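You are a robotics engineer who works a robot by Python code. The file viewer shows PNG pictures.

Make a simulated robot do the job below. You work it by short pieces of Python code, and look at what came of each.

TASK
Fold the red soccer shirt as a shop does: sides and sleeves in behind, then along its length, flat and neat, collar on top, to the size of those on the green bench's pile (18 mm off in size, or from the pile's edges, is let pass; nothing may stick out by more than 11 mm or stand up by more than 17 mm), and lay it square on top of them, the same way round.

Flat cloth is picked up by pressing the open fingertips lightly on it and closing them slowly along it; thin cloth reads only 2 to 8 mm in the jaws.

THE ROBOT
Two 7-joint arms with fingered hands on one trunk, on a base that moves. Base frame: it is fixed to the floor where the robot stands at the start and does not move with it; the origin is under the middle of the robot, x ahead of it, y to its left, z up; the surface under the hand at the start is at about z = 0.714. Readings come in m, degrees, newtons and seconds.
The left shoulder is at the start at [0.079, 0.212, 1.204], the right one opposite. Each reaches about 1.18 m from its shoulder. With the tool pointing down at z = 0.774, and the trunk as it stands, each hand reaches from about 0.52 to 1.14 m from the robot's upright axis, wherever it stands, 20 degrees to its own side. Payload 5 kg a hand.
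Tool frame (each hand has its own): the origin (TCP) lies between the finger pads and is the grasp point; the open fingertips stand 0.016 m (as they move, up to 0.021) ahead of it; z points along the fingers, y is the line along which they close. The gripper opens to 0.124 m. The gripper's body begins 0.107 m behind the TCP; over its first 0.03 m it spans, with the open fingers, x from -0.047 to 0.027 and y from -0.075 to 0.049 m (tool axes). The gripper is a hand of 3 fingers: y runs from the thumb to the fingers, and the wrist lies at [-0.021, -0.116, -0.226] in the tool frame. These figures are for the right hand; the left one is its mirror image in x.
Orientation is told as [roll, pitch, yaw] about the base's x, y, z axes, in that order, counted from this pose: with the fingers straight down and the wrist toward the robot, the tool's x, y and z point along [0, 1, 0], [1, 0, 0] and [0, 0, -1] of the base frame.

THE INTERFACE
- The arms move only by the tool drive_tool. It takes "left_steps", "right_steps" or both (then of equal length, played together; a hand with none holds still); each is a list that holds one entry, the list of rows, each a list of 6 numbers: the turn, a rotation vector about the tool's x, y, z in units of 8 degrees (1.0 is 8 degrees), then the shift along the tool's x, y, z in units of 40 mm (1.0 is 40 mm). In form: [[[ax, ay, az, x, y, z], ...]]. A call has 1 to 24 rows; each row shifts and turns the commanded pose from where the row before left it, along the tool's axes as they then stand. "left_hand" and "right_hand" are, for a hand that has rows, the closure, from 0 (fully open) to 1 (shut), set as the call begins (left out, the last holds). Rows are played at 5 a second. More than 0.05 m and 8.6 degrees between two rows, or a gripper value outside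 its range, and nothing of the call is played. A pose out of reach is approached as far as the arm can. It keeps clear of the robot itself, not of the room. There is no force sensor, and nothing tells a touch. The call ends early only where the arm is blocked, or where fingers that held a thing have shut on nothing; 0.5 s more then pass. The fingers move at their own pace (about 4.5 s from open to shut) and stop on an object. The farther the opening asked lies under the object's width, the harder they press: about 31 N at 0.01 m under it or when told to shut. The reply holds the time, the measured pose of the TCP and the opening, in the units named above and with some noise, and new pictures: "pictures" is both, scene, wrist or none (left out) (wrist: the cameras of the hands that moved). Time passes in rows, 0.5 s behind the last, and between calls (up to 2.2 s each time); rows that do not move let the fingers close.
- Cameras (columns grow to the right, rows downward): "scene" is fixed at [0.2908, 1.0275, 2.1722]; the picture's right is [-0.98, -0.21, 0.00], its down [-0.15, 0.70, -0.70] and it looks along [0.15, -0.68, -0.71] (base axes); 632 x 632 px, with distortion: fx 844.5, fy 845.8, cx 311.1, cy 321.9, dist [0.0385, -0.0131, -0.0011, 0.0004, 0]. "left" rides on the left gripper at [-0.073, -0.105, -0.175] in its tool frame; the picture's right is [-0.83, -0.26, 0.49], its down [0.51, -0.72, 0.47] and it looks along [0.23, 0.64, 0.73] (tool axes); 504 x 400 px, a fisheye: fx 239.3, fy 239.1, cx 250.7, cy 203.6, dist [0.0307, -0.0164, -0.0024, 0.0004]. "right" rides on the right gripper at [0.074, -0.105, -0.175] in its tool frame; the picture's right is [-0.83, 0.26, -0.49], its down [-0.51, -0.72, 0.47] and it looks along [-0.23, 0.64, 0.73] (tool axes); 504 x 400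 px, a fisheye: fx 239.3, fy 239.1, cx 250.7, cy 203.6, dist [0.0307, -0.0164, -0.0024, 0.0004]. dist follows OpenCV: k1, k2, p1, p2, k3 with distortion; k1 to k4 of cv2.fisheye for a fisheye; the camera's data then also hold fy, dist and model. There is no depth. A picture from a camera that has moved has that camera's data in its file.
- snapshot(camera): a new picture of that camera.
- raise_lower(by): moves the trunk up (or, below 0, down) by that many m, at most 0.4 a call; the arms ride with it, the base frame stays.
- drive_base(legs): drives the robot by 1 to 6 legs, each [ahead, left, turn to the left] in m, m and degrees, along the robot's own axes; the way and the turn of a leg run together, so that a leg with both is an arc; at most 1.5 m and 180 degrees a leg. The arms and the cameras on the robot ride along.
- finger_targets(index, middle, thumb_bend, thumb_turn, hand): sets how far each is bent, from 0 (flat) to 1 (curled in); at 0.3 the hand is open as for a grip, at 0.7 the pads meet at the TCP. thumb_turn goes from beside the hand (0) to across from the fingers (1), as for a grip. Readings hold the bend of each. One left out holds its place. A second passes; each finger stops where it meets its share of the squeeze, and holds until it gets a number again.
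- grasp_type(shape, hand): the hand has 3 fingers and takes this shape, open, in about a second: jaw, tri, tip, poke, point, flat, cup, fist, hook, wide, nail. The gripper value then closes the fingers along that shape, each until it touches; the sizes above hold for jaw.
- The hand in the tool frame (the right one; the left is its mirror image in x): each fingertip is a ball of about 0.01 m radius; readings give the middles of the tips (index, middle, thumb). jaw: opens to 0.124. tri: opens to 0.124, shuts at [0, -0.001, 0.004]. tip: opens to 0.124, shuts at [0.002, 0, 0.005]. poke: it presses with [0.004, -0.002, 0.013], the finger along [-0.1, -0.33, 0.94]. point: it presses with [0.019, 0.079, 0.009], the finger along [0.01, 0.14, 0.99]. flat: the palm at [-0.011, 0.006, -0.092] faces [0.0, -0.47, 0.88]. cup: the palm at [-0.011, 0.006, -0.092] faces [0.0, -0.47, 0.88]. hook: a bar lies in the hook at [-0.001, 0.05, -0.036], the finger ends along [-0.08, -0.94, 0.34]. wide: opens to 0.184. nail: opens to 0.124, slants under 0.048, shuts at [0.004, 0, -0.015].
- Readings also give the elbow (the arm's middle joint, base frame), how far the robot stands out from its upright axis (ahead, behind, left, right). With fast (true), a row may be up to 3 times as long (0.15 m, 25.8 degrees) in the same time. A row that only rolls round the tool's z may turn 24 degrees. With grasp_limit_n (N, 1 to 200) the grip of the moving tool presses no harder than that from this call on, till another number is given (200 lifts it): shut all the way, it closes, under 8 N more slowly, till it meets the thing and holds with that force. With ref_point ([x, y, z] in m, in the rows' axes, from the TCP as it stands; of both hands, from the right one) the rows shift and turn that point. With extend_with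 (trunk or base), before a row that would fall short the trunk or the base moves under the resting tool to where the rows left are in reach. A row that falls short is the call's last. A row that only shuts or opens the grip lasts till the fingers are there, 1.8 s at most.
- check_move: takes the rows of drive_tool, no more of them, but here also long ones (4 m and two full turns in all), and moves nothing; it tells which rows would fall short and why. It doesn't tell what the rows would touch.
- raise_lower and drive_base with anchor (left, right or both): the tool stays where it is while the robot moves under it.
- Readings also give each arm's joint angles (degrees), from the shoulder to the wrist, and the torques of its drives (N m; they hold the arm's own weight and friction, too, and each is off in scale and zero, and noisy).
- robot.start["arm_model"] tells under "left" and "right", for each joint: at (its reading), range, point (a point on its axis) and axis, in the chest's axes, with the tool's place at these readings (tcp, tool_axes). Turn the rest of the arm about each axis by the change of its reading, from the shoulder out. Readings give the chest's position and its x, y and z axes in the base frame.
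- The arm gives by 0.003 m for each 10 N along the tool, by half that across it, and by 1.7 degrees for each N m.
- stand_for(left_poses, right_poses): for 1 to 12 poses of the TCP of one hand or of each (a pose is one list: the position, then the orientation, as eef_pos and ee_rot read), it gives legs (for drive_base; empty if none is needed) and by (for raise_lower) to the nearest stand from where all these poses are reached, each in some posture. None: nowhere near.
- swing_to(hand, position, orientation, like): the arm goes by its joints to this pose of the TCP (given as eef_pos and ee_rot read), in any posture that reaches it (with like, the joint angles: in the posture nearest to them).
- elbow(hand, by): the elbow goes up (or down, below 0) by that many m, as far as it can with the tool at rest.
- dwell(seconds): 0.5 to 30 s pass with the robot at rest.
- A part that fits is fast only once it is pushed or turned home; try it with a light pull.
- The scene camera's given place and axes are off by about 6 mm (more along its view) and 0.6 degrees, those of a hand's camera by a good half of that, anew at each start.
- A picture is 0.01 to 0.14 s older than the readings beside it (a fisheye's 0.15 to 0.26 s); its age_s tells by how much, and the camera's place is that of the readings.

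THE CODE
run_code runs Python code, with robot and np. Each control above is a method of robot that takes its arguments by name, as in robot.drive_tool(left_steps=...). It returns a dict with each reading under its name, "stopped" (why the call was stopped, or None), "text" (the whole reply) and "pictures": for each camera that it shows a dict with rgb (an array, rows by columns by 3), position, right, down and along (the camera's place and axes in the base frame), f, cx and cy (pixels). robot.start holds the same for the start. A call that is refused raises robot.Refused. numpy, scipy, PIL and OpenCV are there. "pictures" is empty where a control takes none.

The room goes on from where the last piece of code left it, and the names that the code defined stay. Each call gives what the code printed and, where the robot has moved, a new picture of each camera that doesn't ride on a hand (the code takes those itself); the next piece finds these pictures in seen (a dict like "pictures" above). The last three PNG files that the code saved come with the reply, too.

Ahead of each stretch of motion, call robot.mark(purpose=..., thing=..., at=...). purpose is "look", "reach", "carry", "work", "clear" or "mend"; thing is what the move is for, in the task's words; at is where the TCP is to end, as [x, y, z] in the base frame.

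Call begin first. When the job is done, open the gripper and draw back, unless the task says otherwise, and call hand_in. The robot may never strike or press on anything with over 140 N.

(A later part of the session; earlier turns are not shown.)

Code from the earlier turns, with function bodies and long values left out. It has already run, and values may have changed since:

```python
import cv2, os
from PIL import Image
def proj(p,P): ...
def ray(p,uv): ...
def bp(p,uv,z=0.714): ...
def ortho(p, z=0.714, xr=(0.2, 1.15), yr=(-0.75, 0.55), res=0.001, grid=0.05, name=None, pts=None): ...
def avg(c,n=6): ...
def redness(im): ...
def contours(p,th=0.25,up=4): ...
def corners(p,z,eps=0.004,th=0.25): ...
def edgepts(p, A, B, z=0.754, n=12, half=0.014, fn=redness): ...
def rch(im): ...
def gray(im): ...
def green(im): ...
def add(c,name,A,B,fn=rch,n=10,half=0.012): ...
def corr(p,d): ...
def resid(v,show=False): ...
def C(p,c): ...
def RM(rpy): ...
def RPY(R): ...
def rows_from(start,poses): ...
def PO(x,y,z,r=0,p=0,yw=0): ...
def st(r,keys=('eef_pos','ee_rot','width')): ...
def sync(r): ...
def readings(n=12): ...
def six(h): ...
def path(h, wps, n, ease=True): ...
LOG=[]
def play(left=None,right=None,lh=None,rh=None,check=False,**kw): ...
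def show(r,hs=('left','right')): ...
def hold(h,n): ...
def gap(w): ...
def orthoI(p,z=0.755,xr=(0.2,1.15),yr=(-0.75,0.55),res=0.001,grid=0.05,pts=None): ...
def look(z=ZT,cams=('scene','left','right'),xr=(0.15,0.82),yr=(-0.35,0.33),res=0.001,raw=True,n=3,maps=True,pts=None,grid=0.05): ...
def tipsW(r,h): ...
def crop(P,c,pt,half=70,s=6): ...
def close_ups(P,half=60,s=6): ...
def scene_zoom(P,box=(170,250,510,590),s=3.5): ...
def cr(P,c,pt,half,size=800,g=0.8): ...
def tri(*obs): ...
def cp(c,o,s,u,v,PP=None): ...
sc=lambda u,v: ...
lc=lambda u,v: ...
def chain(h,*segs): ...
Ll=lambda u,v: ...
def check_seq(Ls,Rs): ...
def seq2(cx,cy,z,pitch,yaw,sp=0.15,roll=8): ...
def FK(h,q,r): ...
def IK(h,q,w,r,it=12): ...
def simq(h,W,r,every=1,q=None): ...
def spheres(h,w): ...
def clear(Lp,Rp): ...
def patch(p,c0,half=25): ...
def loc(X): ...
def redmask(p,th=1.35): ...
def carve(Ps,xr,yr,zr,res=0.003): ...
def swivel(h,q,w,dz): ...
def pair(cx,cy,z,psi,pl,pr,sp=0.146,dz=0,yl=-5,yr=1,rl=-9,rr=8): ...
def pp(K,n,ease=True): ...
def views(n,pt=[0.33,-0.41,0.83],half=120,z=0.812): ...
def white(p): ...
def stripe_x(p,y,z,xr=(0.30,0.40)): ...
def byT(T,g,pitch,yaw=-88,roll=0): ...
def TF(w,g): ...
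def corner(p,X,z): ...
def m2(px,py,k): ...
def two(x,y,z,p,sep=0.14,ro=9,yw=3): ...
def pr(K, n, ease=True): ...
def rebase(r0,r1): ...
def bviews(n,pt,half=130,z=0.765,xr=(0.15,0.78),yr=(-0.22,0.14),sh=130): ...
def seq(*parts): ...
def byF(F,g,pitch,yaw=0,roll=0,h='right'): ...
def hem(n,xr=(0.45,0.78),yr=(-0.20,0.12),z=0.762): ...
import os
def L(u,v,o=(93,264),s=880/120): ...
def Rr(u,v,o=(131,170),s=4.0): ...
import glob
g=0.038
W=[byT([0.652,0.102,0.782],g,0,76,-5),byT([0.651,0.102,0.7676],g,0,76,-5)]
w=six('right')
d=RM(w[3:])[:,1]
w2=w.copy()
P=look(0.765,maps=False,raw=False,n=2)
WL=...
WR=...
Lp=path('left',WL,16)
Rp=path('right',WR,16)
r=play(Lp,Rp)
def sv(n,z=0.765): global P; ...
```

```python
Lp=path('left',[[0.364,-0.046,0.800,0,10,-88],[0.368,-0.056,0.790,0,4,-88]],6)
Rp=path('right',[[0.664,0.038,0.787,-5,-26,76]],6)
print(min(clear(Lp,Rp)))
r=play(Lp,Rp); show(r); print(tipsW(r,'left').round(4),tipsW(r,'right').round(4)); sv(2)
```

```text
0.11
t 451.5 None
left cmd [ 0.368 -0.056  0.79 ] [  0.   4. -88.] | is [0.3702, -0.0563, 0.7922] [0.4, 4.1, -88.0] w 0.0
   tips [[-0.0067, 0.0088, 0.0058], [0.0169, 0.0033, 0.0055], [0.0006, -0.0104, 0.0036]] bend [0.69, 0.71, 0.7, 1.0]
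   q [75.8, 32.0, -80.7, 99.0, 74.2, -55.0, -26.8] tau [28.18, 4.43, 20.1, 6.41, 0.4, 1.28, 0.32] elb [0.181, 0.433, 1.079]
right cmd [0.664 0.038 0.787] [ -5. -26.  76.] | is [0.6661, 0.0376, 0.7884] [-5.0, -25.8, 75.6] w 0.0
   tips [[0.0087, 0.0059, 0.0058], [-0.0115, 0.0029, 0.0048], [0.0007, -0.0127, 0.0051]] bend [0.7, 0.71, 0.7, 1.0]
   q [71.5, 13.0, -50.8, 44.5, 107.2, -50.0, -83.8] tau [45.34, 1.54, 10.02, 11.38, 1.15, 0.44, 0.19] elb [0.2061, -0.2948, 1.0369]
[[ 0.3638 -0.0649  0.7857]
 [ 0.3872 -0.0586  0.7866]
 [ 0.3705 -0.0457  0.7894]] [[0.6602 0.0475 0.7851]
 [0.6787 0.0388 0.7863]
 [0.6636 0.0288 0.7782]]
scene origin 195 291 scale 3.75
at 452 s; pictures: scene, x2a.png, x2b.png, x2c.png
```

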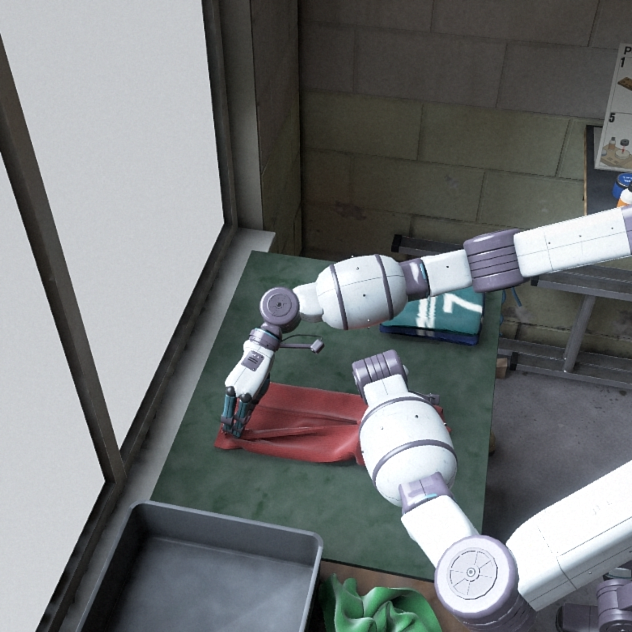

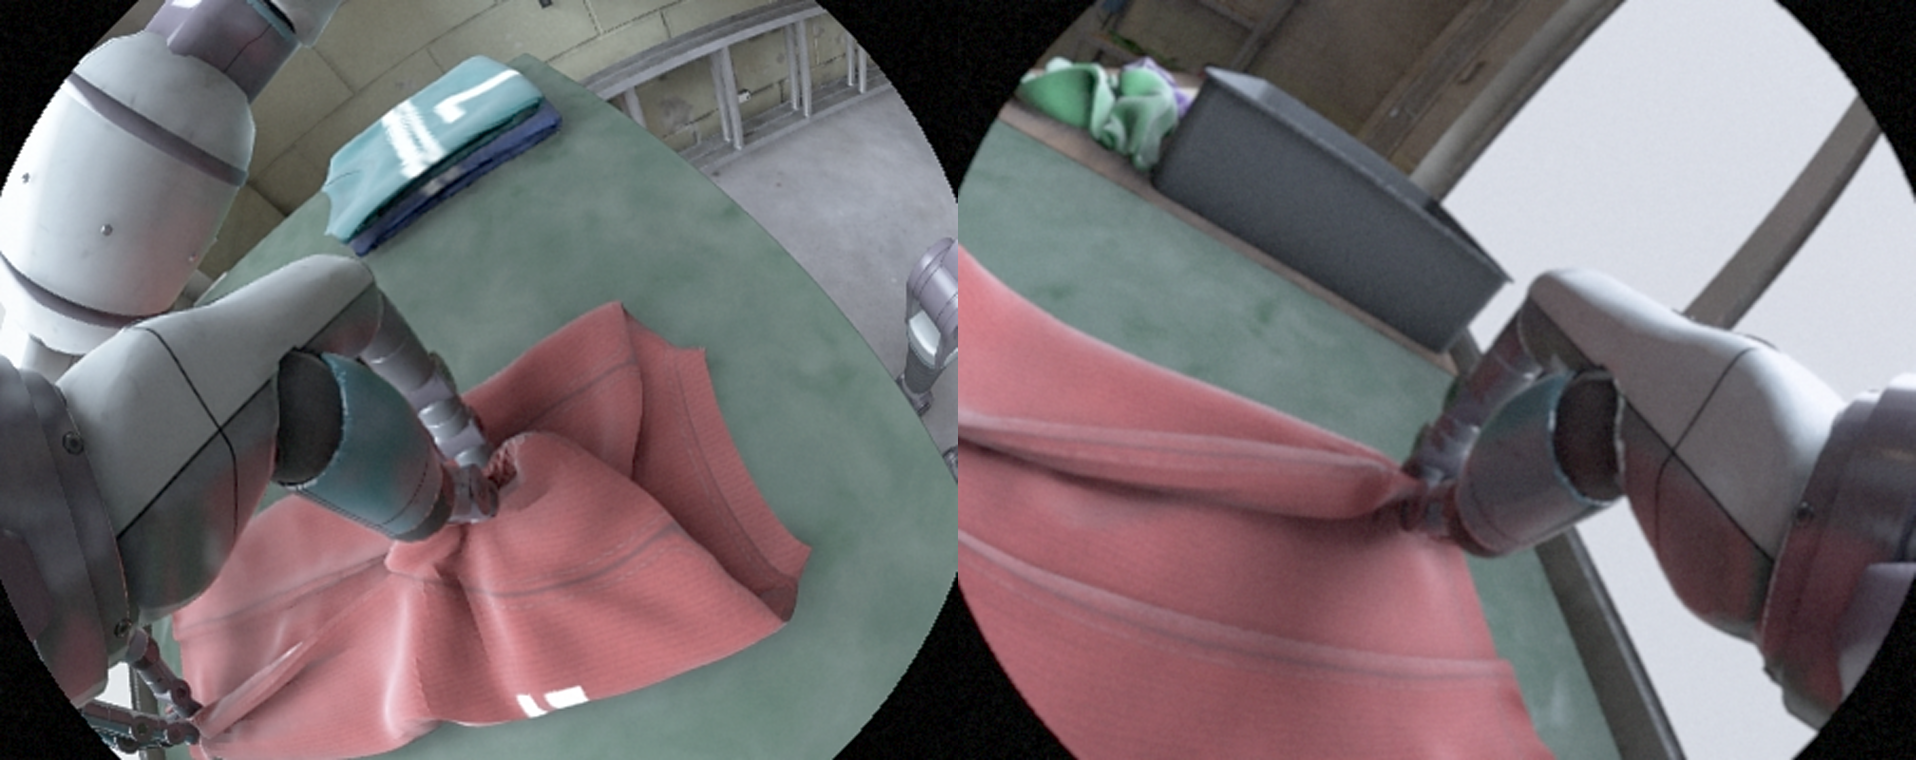

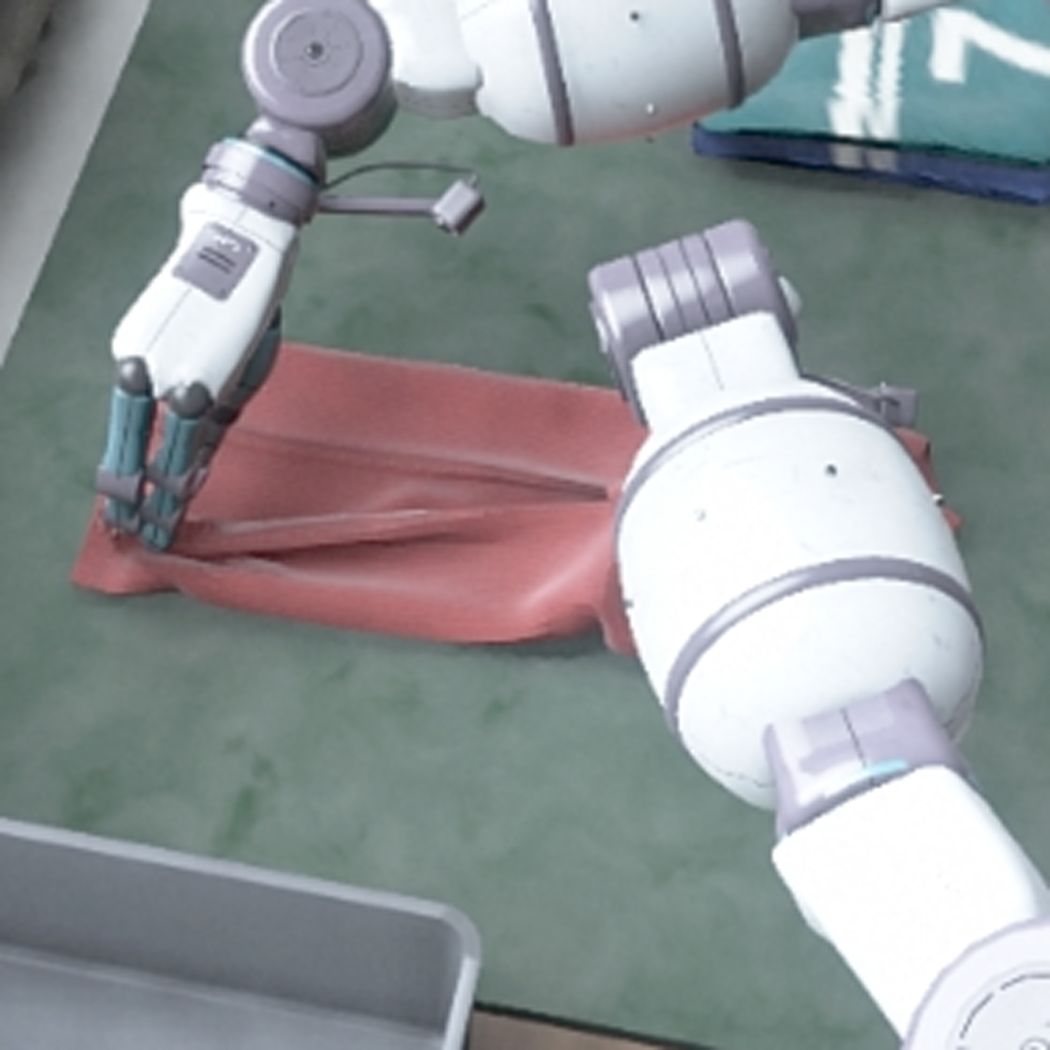

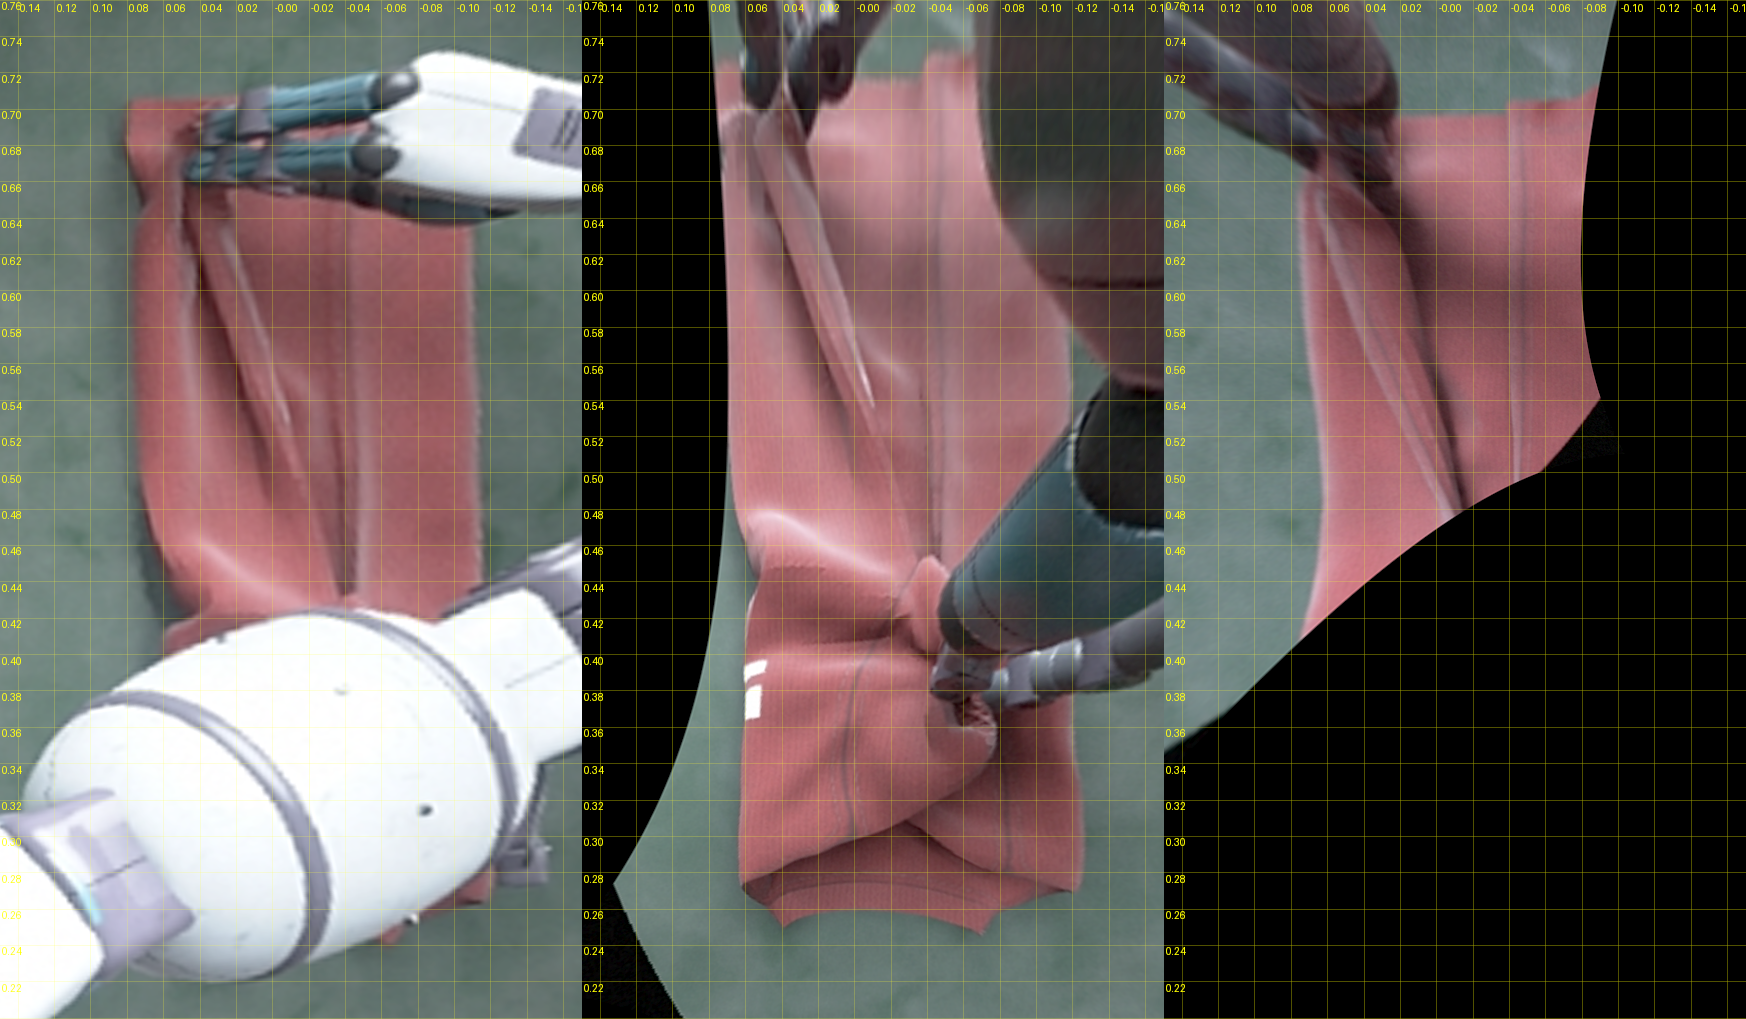

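```python
print(six('left'),six('right'))
# right: finger-centre path with the opening
def gp(k,g=0.04): return float(np.clip((k*0.2-0.9)*0.027,0,g))
ks=np.arange(1,23)
Fy=np.interp(ks,[0,4,12,17,22],[0.043,0.041,0.024,-0.006,-0.018]); Fz=np.interp(ks,[0,4,12,17,22],[0.7845,0.7845,0.784,0.785,0.83])
pit=np.interp(ks,[0,4,12,17,22],[-26,-22,-2,2,2]); yw=np.interp(ks,[0,17,22],[76,76,62])
Rp=np.array([byF([0.667,Fy[i],Fz[i]],gp(k)-0.004*(k<6),pit[i],yw[i],-5) for i,k in enumerate(ks)])
for i in (0,3,7,11,16,21): print(Rp[i].round(4),TF(Rp[i],gp(ks[i])))
Ly=np.interp(ks,[0,4,12,14,22],[-0.056,-0.056,-0.072,-0.074,-0.06]); Lz=np.interp(ks,[0,4,12,14,22],[0.79,0.7875,0.788,0.795,0.86])
Lx=np.interp(ks,[0,14,22],[0.368,0.368,0.385]); Lpi=np.interp(ks,[0,4,22],[4,0,0]); Lyw=np.interp(ks,[0,15,22],[-88,-88,-70])
Lp=np.c_[Lx,Ly,Lz,0*Lx,Lpi,Lyw]
print(min(clear(Lp,Rp))); play(Lp,Rp,check=True)
```

```text
[  0.368  -0.056   0.79    0.      4.    -88.   ] [  0.664   0.038   0.787  -5.    -26.     76.   ]
[  0.6611   0.0349   0.7856  -5.     -25.      76.    ] (array([0.6595, 0.0273, 0.7775]), array([0.6613, 0.0463, 0.785 ]))
[  0.6611   0.0335   0.786   -5.     -22.      76.    ] (array([0.6594, 0.0254, 0.7784]), array([0.6613, 0.0448, 0.7848]))
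[  0.6585   0.0145   0.7849  -5.     -12.      76.    ] (array([ 0.6543, -0.0037,  0.7768]), array([0.6608, 0.0345, 0.7838]))
[ 0.656  -0.0038  0.7876 -5.     -2.     76.    ] (array([ 0.649 , -0.0333,  0.7826]), array([0.6608, 0.0259, 0.7834]))
[ 0.6561 -0.0335  0.7907 -5.      2.     76.    ] (array([ 0.649 , -0.0633,  0.7878]), array([ 0.6608, -0.0042,  0.7844]))
[ 0.6498 -0.042   0.8357 -5.      2.     62.    ] (array([ 0.6357, -0.0692,  0.8328]), array([ 0.6614, -0.0147,  0.8294]))
0.08
left_steps max step 0.009 2.6
right_steps max step 0.009 2.8
['every row is in reach']
at 454 s; pictures: scene
```

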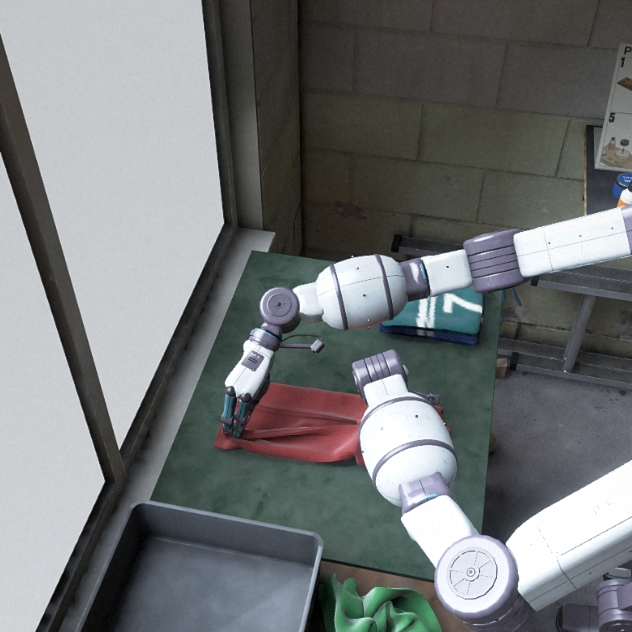

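```python
pit=np.interp(ks,[0,4,11,17,22],[-26,-21,2,6,4])
Rp=np.array([byF([0.667,Fy[i],Fz[i]],gp(k)-0.004*(k<6),pit[i],yw[i],-5) for i,k in enumerate(ks)])
robot.mark(purpose='clear',thing='left side and sleeve of the red soccer shirt',at=list(Rp[-1][:3].round(3)))
r=play(Lp,Rp,lh=gap(0.04),rh=gap(0.04)); show(r); sv(3)
```

```text
t 459.4 None
left cmd [ 0.385 -0.06   0.86 ] [  0.   0. -70.] | is [0.3866, -0.0606, 0.8616] [0.0, -0.1, -70.0] w 0.0397
   tips [[-0.0081, 0.03, 0.0059], [0.0163, 0.0295, 0.0043], [0.0001, -0.0304, 0.0033]] bend [0.57, 0.57, 0.57, 1.0]
   q [76.4, 35.0, -76.5, 106.6, 63.7, -54.3, -1.9] tau [28.01, 3.94, 19.07, 6.89, -0.08, 1.46, 0.52] elb [0.1749, 0.455, 1.093]
right cmd [ 0.6499 -0.0419  0.8367] [-5.  4. 62.] | is [0.651, -0.0425, 0.8376] [-5.0, 4.0, 61.6] w 0.0403
   tips [[0.008, 0.0299, 0.0049], [-0.0153, 0.0302, 0.0046], [0.0001, -0.0307, 0.0047]] bend [0.57, 0.57, 0.57, 1.0]
   q [84.6, 22.9, -73.9, 62.6, 78.7, -52.9, -30.7] tau [47.1, 2.42, 16.33, 6.9, 0.48, 1.02, 0.04] elb [0.236, -0.369, 1.1291]
scene origin 195 291 scale 3.75
at 459 s; pictures: scene, x3a.png, x3b.png, x3c.png
```

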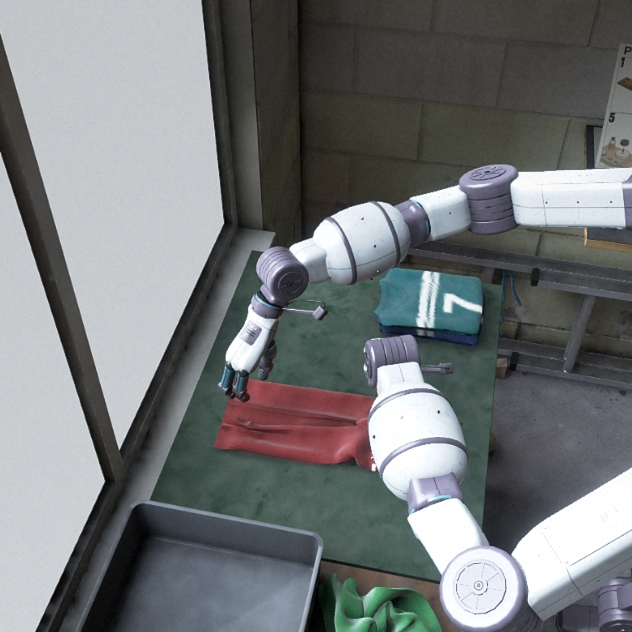

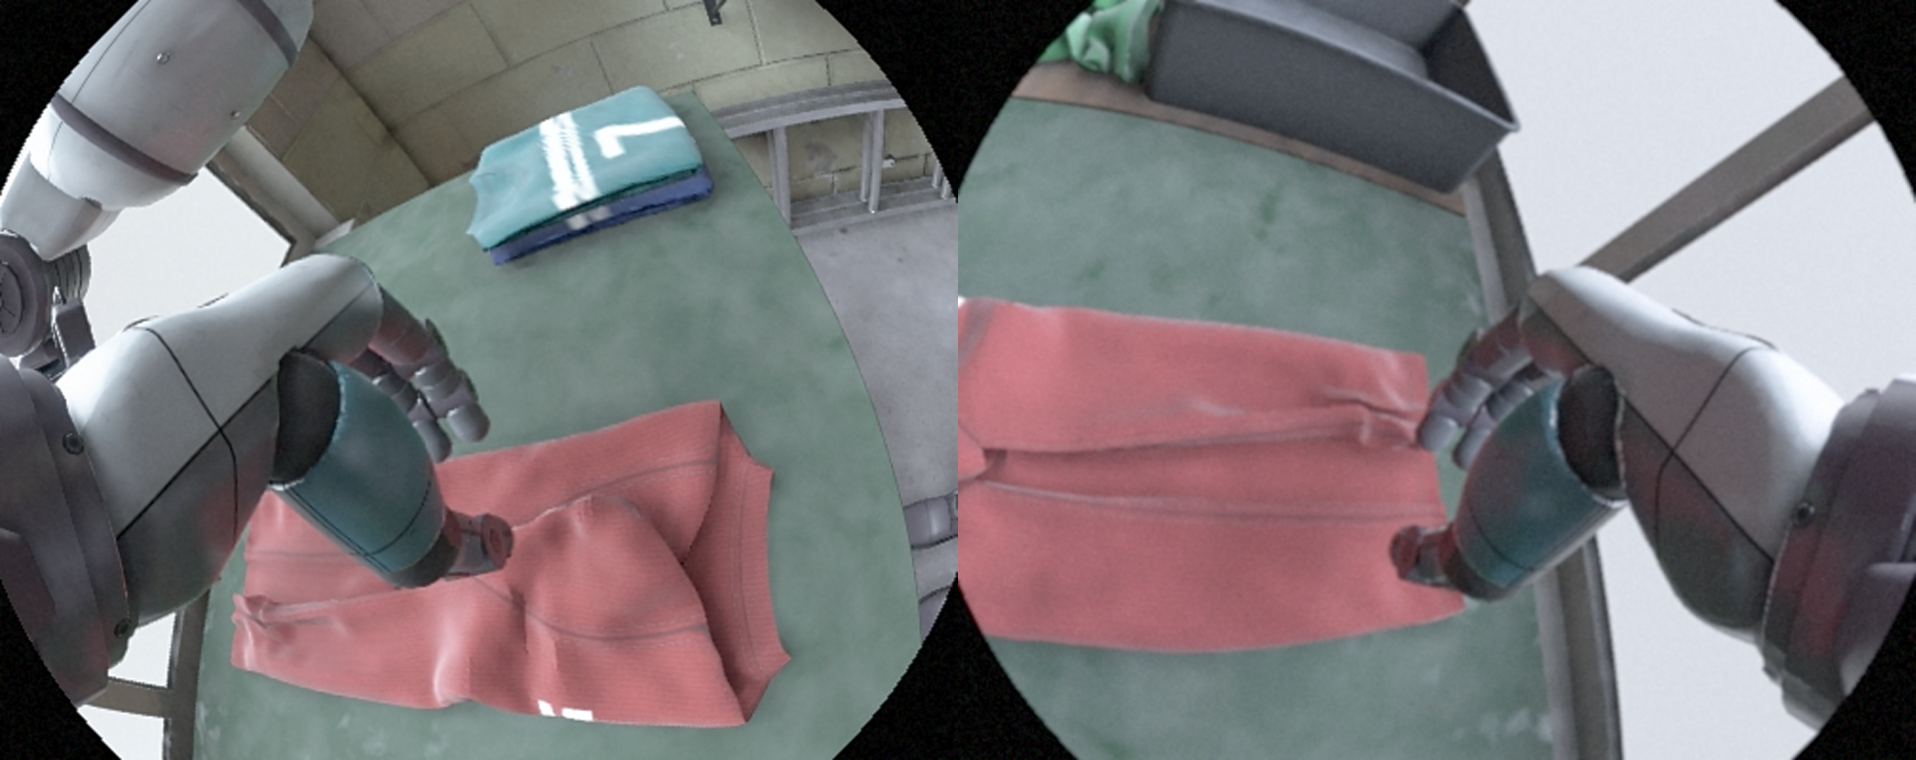

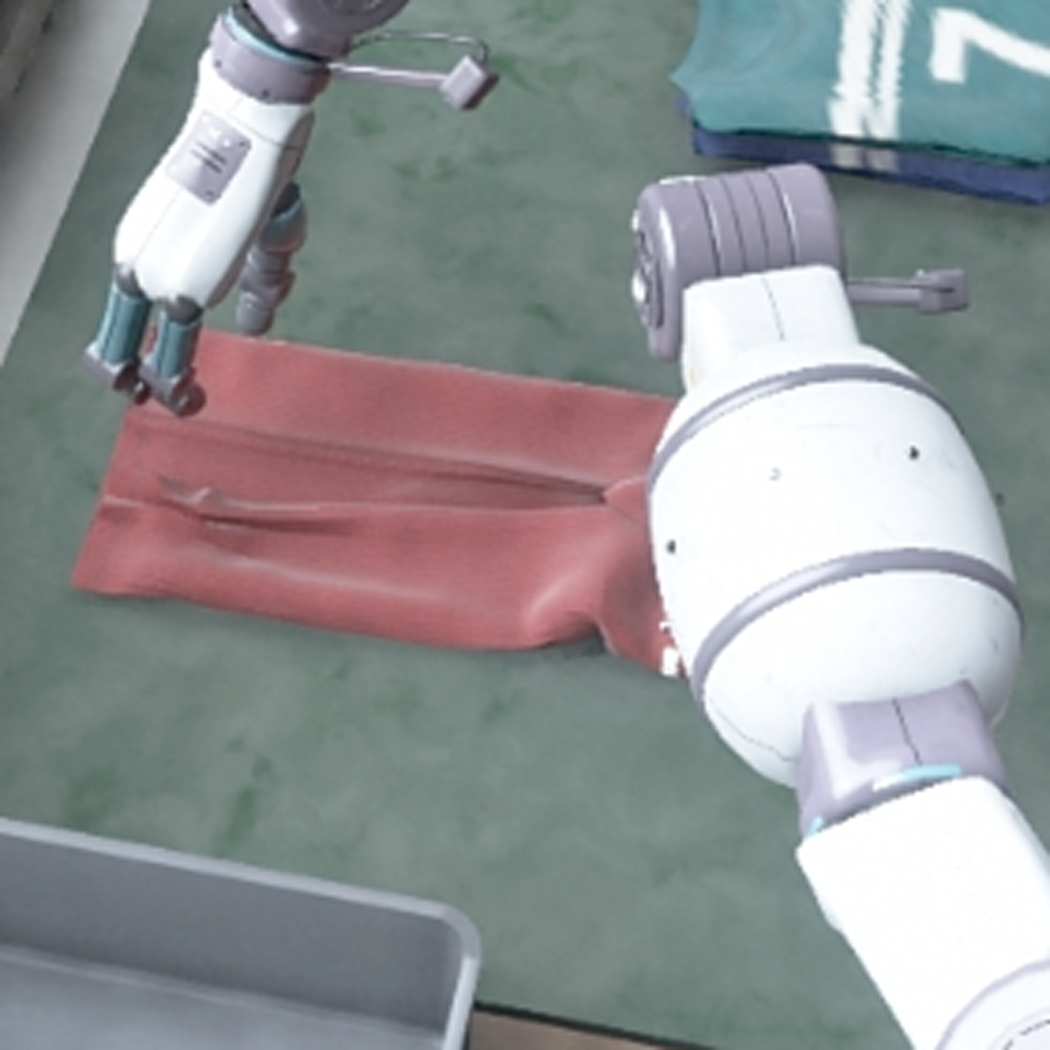

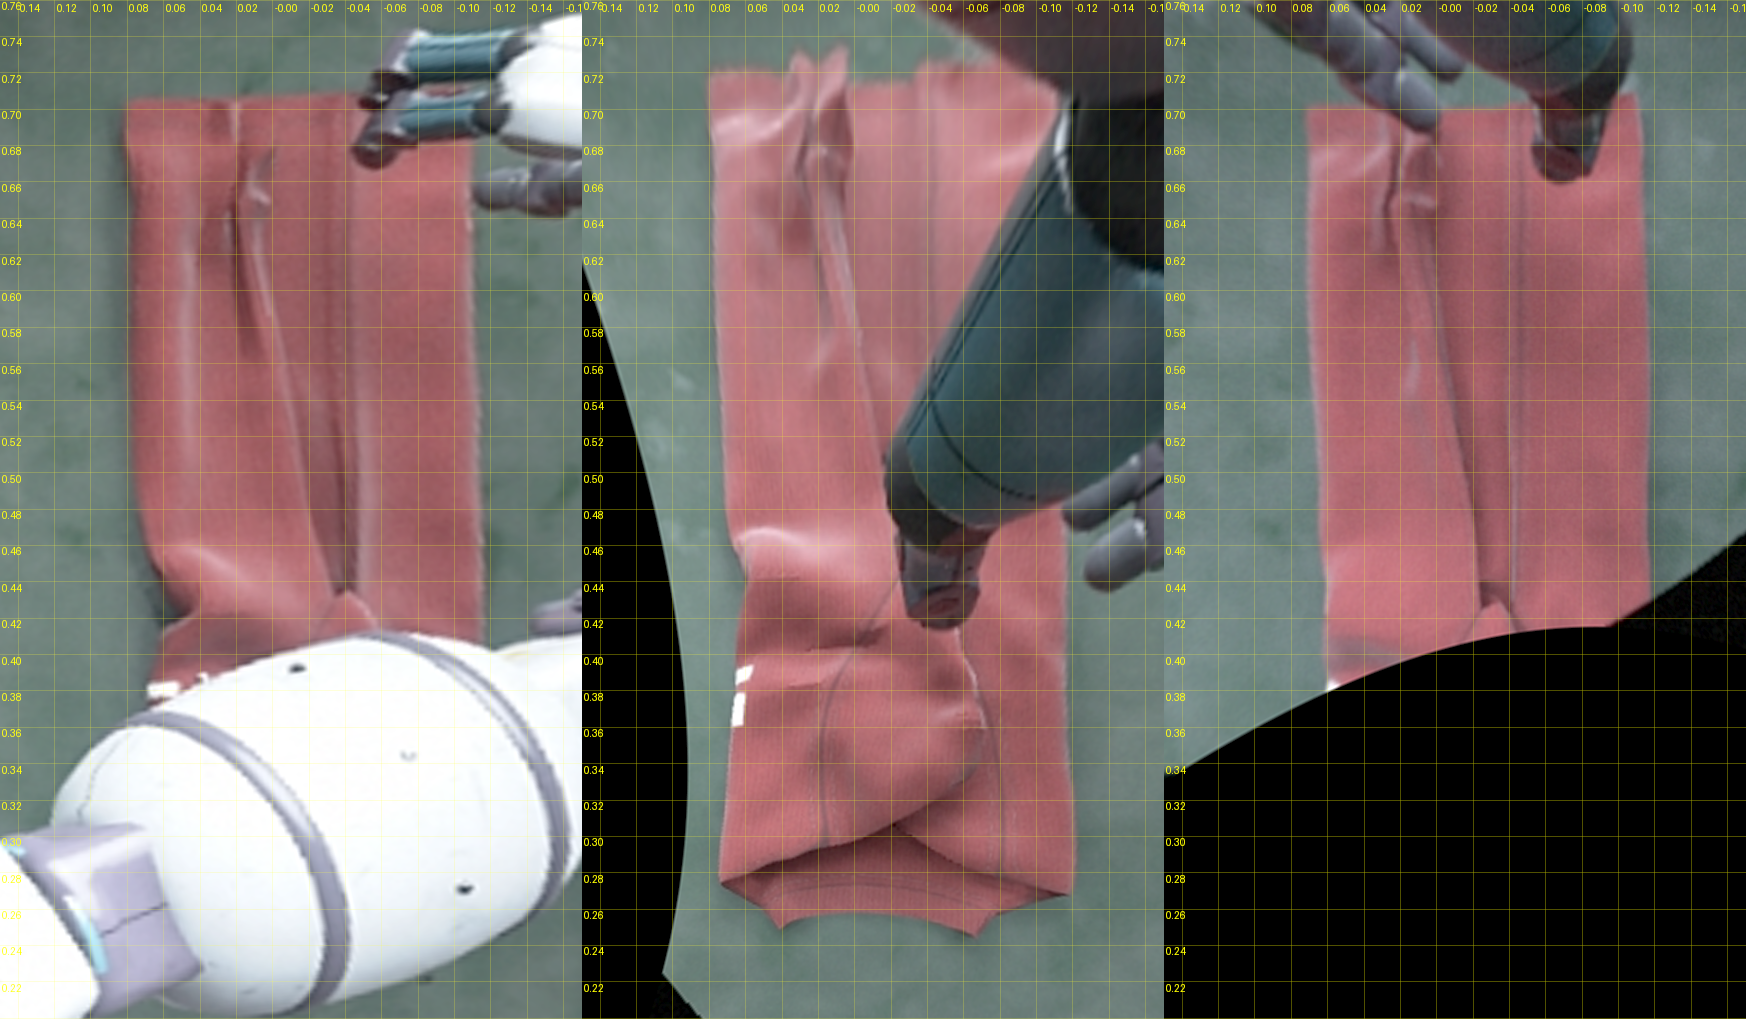

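```python
for i,q in enumerate(LOG):
    if 222<q['clock']<416:
        s=f"{i:3d} t{q['clock']:5.0f} "
        for h in('left','right'):
            p=q[h+'_eef_pos']; o=q[h+'_ee_rot']; tp=q[h+'_fingertips']; T=tipsW(q,h)
            s+=f"|{p[0]:.3f} {p[1]:+.3f} {p[2]:.3f} ({o[0]:.0f},{o[1]:.0f},{o[2]:.0f}) w{q[h+'_width']*1000:.0f} ty{tp[2][1]*1000:+.0f} T{T[2,2]*1000:.0f} F{T[:2,2].min()*1000:.0f} "
        print(s)
print([f for f in sorted(glob.glob('*.png'),key=os.path.getmtime)[80:]])
```

```text
72 t  222 |0.554 -0.228 0.824 (-0,-2,-60) w46 ty-35 T819 F819 |0.400 -0.244 0.826 (0,-2,58) w47 ty-33 T821 F821 
 73 t  224 |0.555 -0.228 0.776 (0,3,-72) w46 ty-33 T775 F770 |0.395 -0.243 0.775 (-0,-6,72) w47 ty-33 T769 F773 
 74 t  227 |0.550 -0.221 0.777 (0,2,-72) w0 ty-13 T774 F772 |0.400 -0.235 0.775 (0,-5,72) w0 ty-13 T770 F771 
 75 t  231 |0.527 +0.010 0.941 (0,-5,-72) w0 ty-13 T936 F937 |0.376 +0.007 0.946 (0,2,72) w0 ty-12 T943 F941 
 76 t  237 |0.516 +0.129 0.856 (0,-12,-72) w0 ty-13 T850 F852 |0.365 +0.132 0.858 (0,8,72) w0 ty-12 T856 F853 
 77 t  241 |0.514 +0.157 0.805 (-0,-6,-72) w0 ty-13 T800 F800 |0.363 +0.160 0.803 (0,4,72) w0 ty-11 T800 F798 
 78 t  248 |0.517 +0.160 0.843 (-2,2,-75) w38 ty-31 T840 F837 |0.358 +0.162 0.845 (0,5,66) w40 ty-30 T845 F838 
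 79 t  254 |0.516 +0.016 0.831 (-9,22,-90) w38 ty-31 T839 F813 |0.368 -0.011 0.830 (8,32,-82) w40 ty-30 T844 F810 
 80 t  256 |0.514 +0.011 0.787 (-9,20,-89) w41 ty-33 T795 F772 |0.370 -0.011 0.785 (8,28,-84) w30 ty-25 T794 F768 
 81 t  258 |0.513 +0.011 0.783 (-9,15,-89) w0 ty-13 T783 F776 |0.371 -0.010 0.782 (8,24,-84) w0 ty-12 T783 F775 
 82 t  260 |0.529 +0.008 0.895 (-9,3,-75) w0 ty-13 T890 F888 |0.394 -0.044 0.895 (8,9,-69) w0 ty-12 T893 F887 
 83 t  264 |0.524 -0.105 1.073 (-9,-12,-33) w0 ty-13 T1065 F1067 |0.458 -0.235 1.072 (8,-9,-27) w0 ty-11 T1066 F1066 
 84 t  269 |0.485 -0.331 1.067 (-9,-12,-3) w0 ty-13 T1059 F1061 |0.493 -0.478 1.065 (8,-9,3) w0 ty-11 T1060 F1060 
 85 t  274 |0.485 -0.331 1.067 (-9,-12,-3) w0 ty-13 T1060 F1061 |0.492 -0.477 1.066 (8,-9,3) w0 ty-11 T1061 F1060 
 86 t  276 |0.452 -0.346 1.046 (-9,-12,-3) w0 ty-13 T1038 F1040 |0.459 -0.491 1.060 (8,-9,3) w0 ty-11 T1054 F1054 
 87 t  280 |0.415 -0.325 1.013 (-9,-14,-3) w0 ty-13 T1005 F1007 |0.423 -0.471 1.016 (8,-11,3) w0 ty-11 T1010 F1010 
 88 t  282 |0.322 -0.341 1.000 (-9,-20,-3) w0 ty-13 T991 F995 |0.329 -0.487 0.997 (8,-17,3) w0 ty-11 T990 F991 
 89 t  286 |0.458 -0.358 1.061 (-17,-12,-1) w0 ty-13 T1054 F1053 |0.464 -0.474 1.060 (11,-9,4) w0 ty-11 T1054 F1053 
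 90 t  289 |0.363 -0.355 0.993 (-17,-18,-1) w0 ty-13 T984 F985 |0.369 -0.471 0.992 (11,-15,4) w0 ty-11 T986 F986 
 91 t  294 |0.272 -0.356 0.926 (-16,-24,-1) w0 ty-13 T917 F920 |0.279 -0.476 0.925 (11,-21,4) w0 ty-11 T918 F919 
 92 t  298 |0.224 -0.346 0.864 (-11,-28,-3) w0 ty-13 T853 F859 |0.230 -0.483 0.862 (9,-25,3) w0 ty-11 T855 F857 
 93 t  300 |0.217 -0.343 0.838 (-10,-31,-3) w0 ty-13 T827 F834 |0.224 -0.483 0.836 (9,-28,3) w0 ty-11 T828 F831 
 94 t  304 |0.207 -0.338 0.896 (-9,-22,-3) w37 ty-29 T882 F900 |0.214 -0.488 0.895 (8,-19,3) w36 ty-29 T881 F897 
 95 t  308 |0.391 -0.245 0.922 (0,-3,-25) w37 ty-29 T917 F918 |0.366 -0.474 0.915 (-0,4,58) w36 ty-29 T913 F908 
 96 t  311 |0.367 -0.319 0.831 (0,-14,-88) w71 ty-47 T816 F837 |0.471 -0.485 0.935 (0,4,58) w36 ty-29 T933 F928 
 97 t  313 |0.366 -0.347 0.829 (0,-20,-88) w19 ty-17 T820 F831 |0.471 -0.485 0.935 (0,4,58) w36 ty-29 T933 F928 
 98 t  315 |0.366 -0.353 0.824 (0,-30,-88) w8 ty-10 T819 F826 |0.471 -0.485 0.935 (0,4,58) w36 ty-29 T933 F928 
 99 t  317 |0.366 -0.336 0.849 (-0,-36,-88) w6 ty-9 T842 F852 |0.471 -0.485 0.935 (0,4,58) w36 ty-29 T933 F928 
100 t  319 |0.363 -0.367 0.826 (-0,-36,-88) w6 ty-8 T819 F828 |0.471 -0.485 0.935 (0,4,58) w36 ty-29 T933 F928 
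101 t  322 |0.362 -0.323 0.877 (-0,-26,-88) w28 ty-25 T862 F884 |0.471 -0.485 0.935 (0,4,58) w36 ty-29 T933 F928 
102 t  327 |0.220 -0.338 0.828 (-9,-18,-3) w64 ty-44 T813 F835 |0.223 -0.472 0.826 (9,-18,3) w63 ty-44 T808 F831 
103 t  331 |0.233 -0.338 0.865 (-9,-21,-3) w0 ty-17 T855 F857 |0.234 -0.472 0.865 (9,-21,3) w0 ty-14 T856 F861 
104 t  337 |0.304 +0.027 1.062 (-9,5,-3) w0 ty-15 T1060 F1055 |0.306 -0.108 1.060 (9,5,3) w0 ty-14 T1057 F1052 
105 t  340 |0.176 +0.028 1.062 (-9,5,-3) w0 ty-15 T1060 F1055 |0.178 -0.108 1.061 (9,5,3) w0 ty-14 T1057 F1052 
106 t  348 |0.450 +0.028 0.788 (-12,22,-3) w0 ty-15 T791 F781 |0.451 -0.109 0.786 (11,22,3) w0 ty-14 T787 F776 
107 t  353 |0.235 +0.053 0.827 (-4,-10,-3) w38 ty-30 T819 F826 |0.236 -0.126 0.826 (4,-10,3) w36 ty-29 T817 F826 
108 t  355 |0.240 +0.056 0.776 (-2,-4,-3) w38 ty-30 T771 F772 |0.241 -0.125 0.774 (2,-4,3) w36 ty-29 T768 F772 
109 t  358 |0.251 +0.056 0.819 (-3,-5,-3) w0 ty-12 T814 F814 |0.251 -0.124 0.817 (3,-5,3) w0 ty-9 T813 F812 
110 t  361 |0.390 +0.057 0.958 (-4,-5,-3) w0 ty-12 T952 F953 |0.392 -0.124 0.956 (4,-5,3) w0 ty-9 T952 F950 
111 t  362 |0.519 +0.054 0.958 (-4,-5,-3) w0 ty-12 T952 F953 |0.520 -0.128 0.956 (4,-5,3) w0 ty-9 T952 F951 
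112 t  366 |0.698 +0.054 0.786 (-5,14,-3) w0 ty-12 T785 F780 |0.698 -0.129 0.783 (5,14,3) w0 ty-9 T783 F776 
113 t  368 |0.701 +0.054 0.829 (-4,2,-3) w36 ty-29 T825 F822 |0.701 -0.128 0.826 (4,2,3) w37 ty-29 T824 F819 
114 t  373 |0.656 +0.074 0.803 (-6,-0,4) w85 ty-53 T799 F796 |0.697 -0.112 0.822 (3,14,3) w36 ty-29 T826 F810 
115 t  376 |0.655 +0.020 0.779 (-0,-0,4) w85 ty-53 T775 F774 |0.361 -0.170 0.852 (4,-0,2) w36 ty-29 T848 F846 
116 t  381 |0.661 +0.029 0.818 (-0,-0,2) w85 ty-53 T814 F813 |0.331 -0.070 0.826 (0,-8,-3) w36 ty-29 T819 F825 
117 t  385 |0.679 +0.050 0.777 (0,-4,-86) w34 ty-28 T772 F774 |0.331 -0.070 0.826 (0,-8,-3) w36 ty-29 T819 F824 
118 t  388 |0.678 +0.051 0.800 (4,-2,-81) w0 ty-4 T798 F793 |0.331 -0.070 0.826 (0,-8,-3) w36 ty-29 T819 F824 
119 t  393 |0.368 +0.013 0.778 (0,-1,-88) w37 ty-29 T774 F773 |0.368 -0.189 0.831 (-0,-10,80) w36 ty-29 T823 F830 
120 t  398 |0.368 +0.025 0.813 (0,-7,-88) w0 ty-10 T808 F808 |0.368 -0.189 0.831 (-0,-10,80) w36 ty-29 T823 F831 
121 t  402 |0.363 +0.117 0.812 (0,-30,-88) w0 ty-10 T804 F809 |0.362 -0.067 0.777 (0,-0,85) w37 ty-29 T774 F772 
122 t  407 |0.363 +0.117 0.812 (0,-30,-88) w0 ty-10 T803 F809 |0.361 -0.072 0.814 (0,0,85) w0 ty-14 T810 F809 
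123 t  412 |0.362 +0.144 0.847 (0,-28,-88) w0 ty-10 T839 F843 |0.363 -0.059 0.822 (0,-5,85) w49 ty-36 T815 F819 
124 t  415 |0.362 +0.144 0.847 (0,-28,-88) w0 ty-10 T839 F844 |0.577 +0.115 0.846 (-5,-3,72) w38 ty-31 T841 F842 
['v103c.png', 'w1.png', 'v104a.png', 'v104b.png', 'v104c.png', 'v105a.png', 'v105b.png', 'v105c.png', 'w2.png', 'w3.png', 'v106a.png', 'v106b.png', 'v106c.png', 'v107a.png', 'v107b.png', 'v107c.png', 'v108a.png', 'v108b.png', 'v108c.png', 'w4.png', 'w5.png', 'v109a.png', 'v109b.png', 'v109c.png', 'v110a.png', 'v110b.png', 'v110c.png', 'w6.png', 'w7.png', 'b1a.png', 'b1b.png', 'b1c.png', 'b2a.png', 'b2b.png', 'b2c.png', 'w8.png', 'w9.png', 'w10.png', 'w11.png', 'w12.png', 'w13.png', 'h1.png', 'w14.png', 'h2.png', 'h3.png', 'w15.png', 'w16.png', 'hands.png', 'w17.png', 'w18.png', 'w19.png', 'w20.png', 'w21.png', 'w22.png', 'w23.png', 'w24.png', 'w25.png', 'w26.png', 'w27.png', 'w28.png', 'w29.png', 'w30.png', 'w31.png', 'w32.png', 'w33.png', 'w34.png', 'w35.png', 'w36.png', 'w37.png', 'w38.png', 'w39.png', 'w40.png', 'w41.png', 'w42.png', 'w43.png', 'w44.png', 'w45.png', 'w46.png', 'w47.png', 'w48.png', 'w49.png', 'w50.png', 'w51.png', 'x1a.png', 'x1b.png', 'x1c.png', 'x2a.png', 'x2b.png', 'x2c.png', 'x3a.png', 'x3b.png', 'x3c.png']
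at 459 s; pictures: none, as the robot has not moved
```

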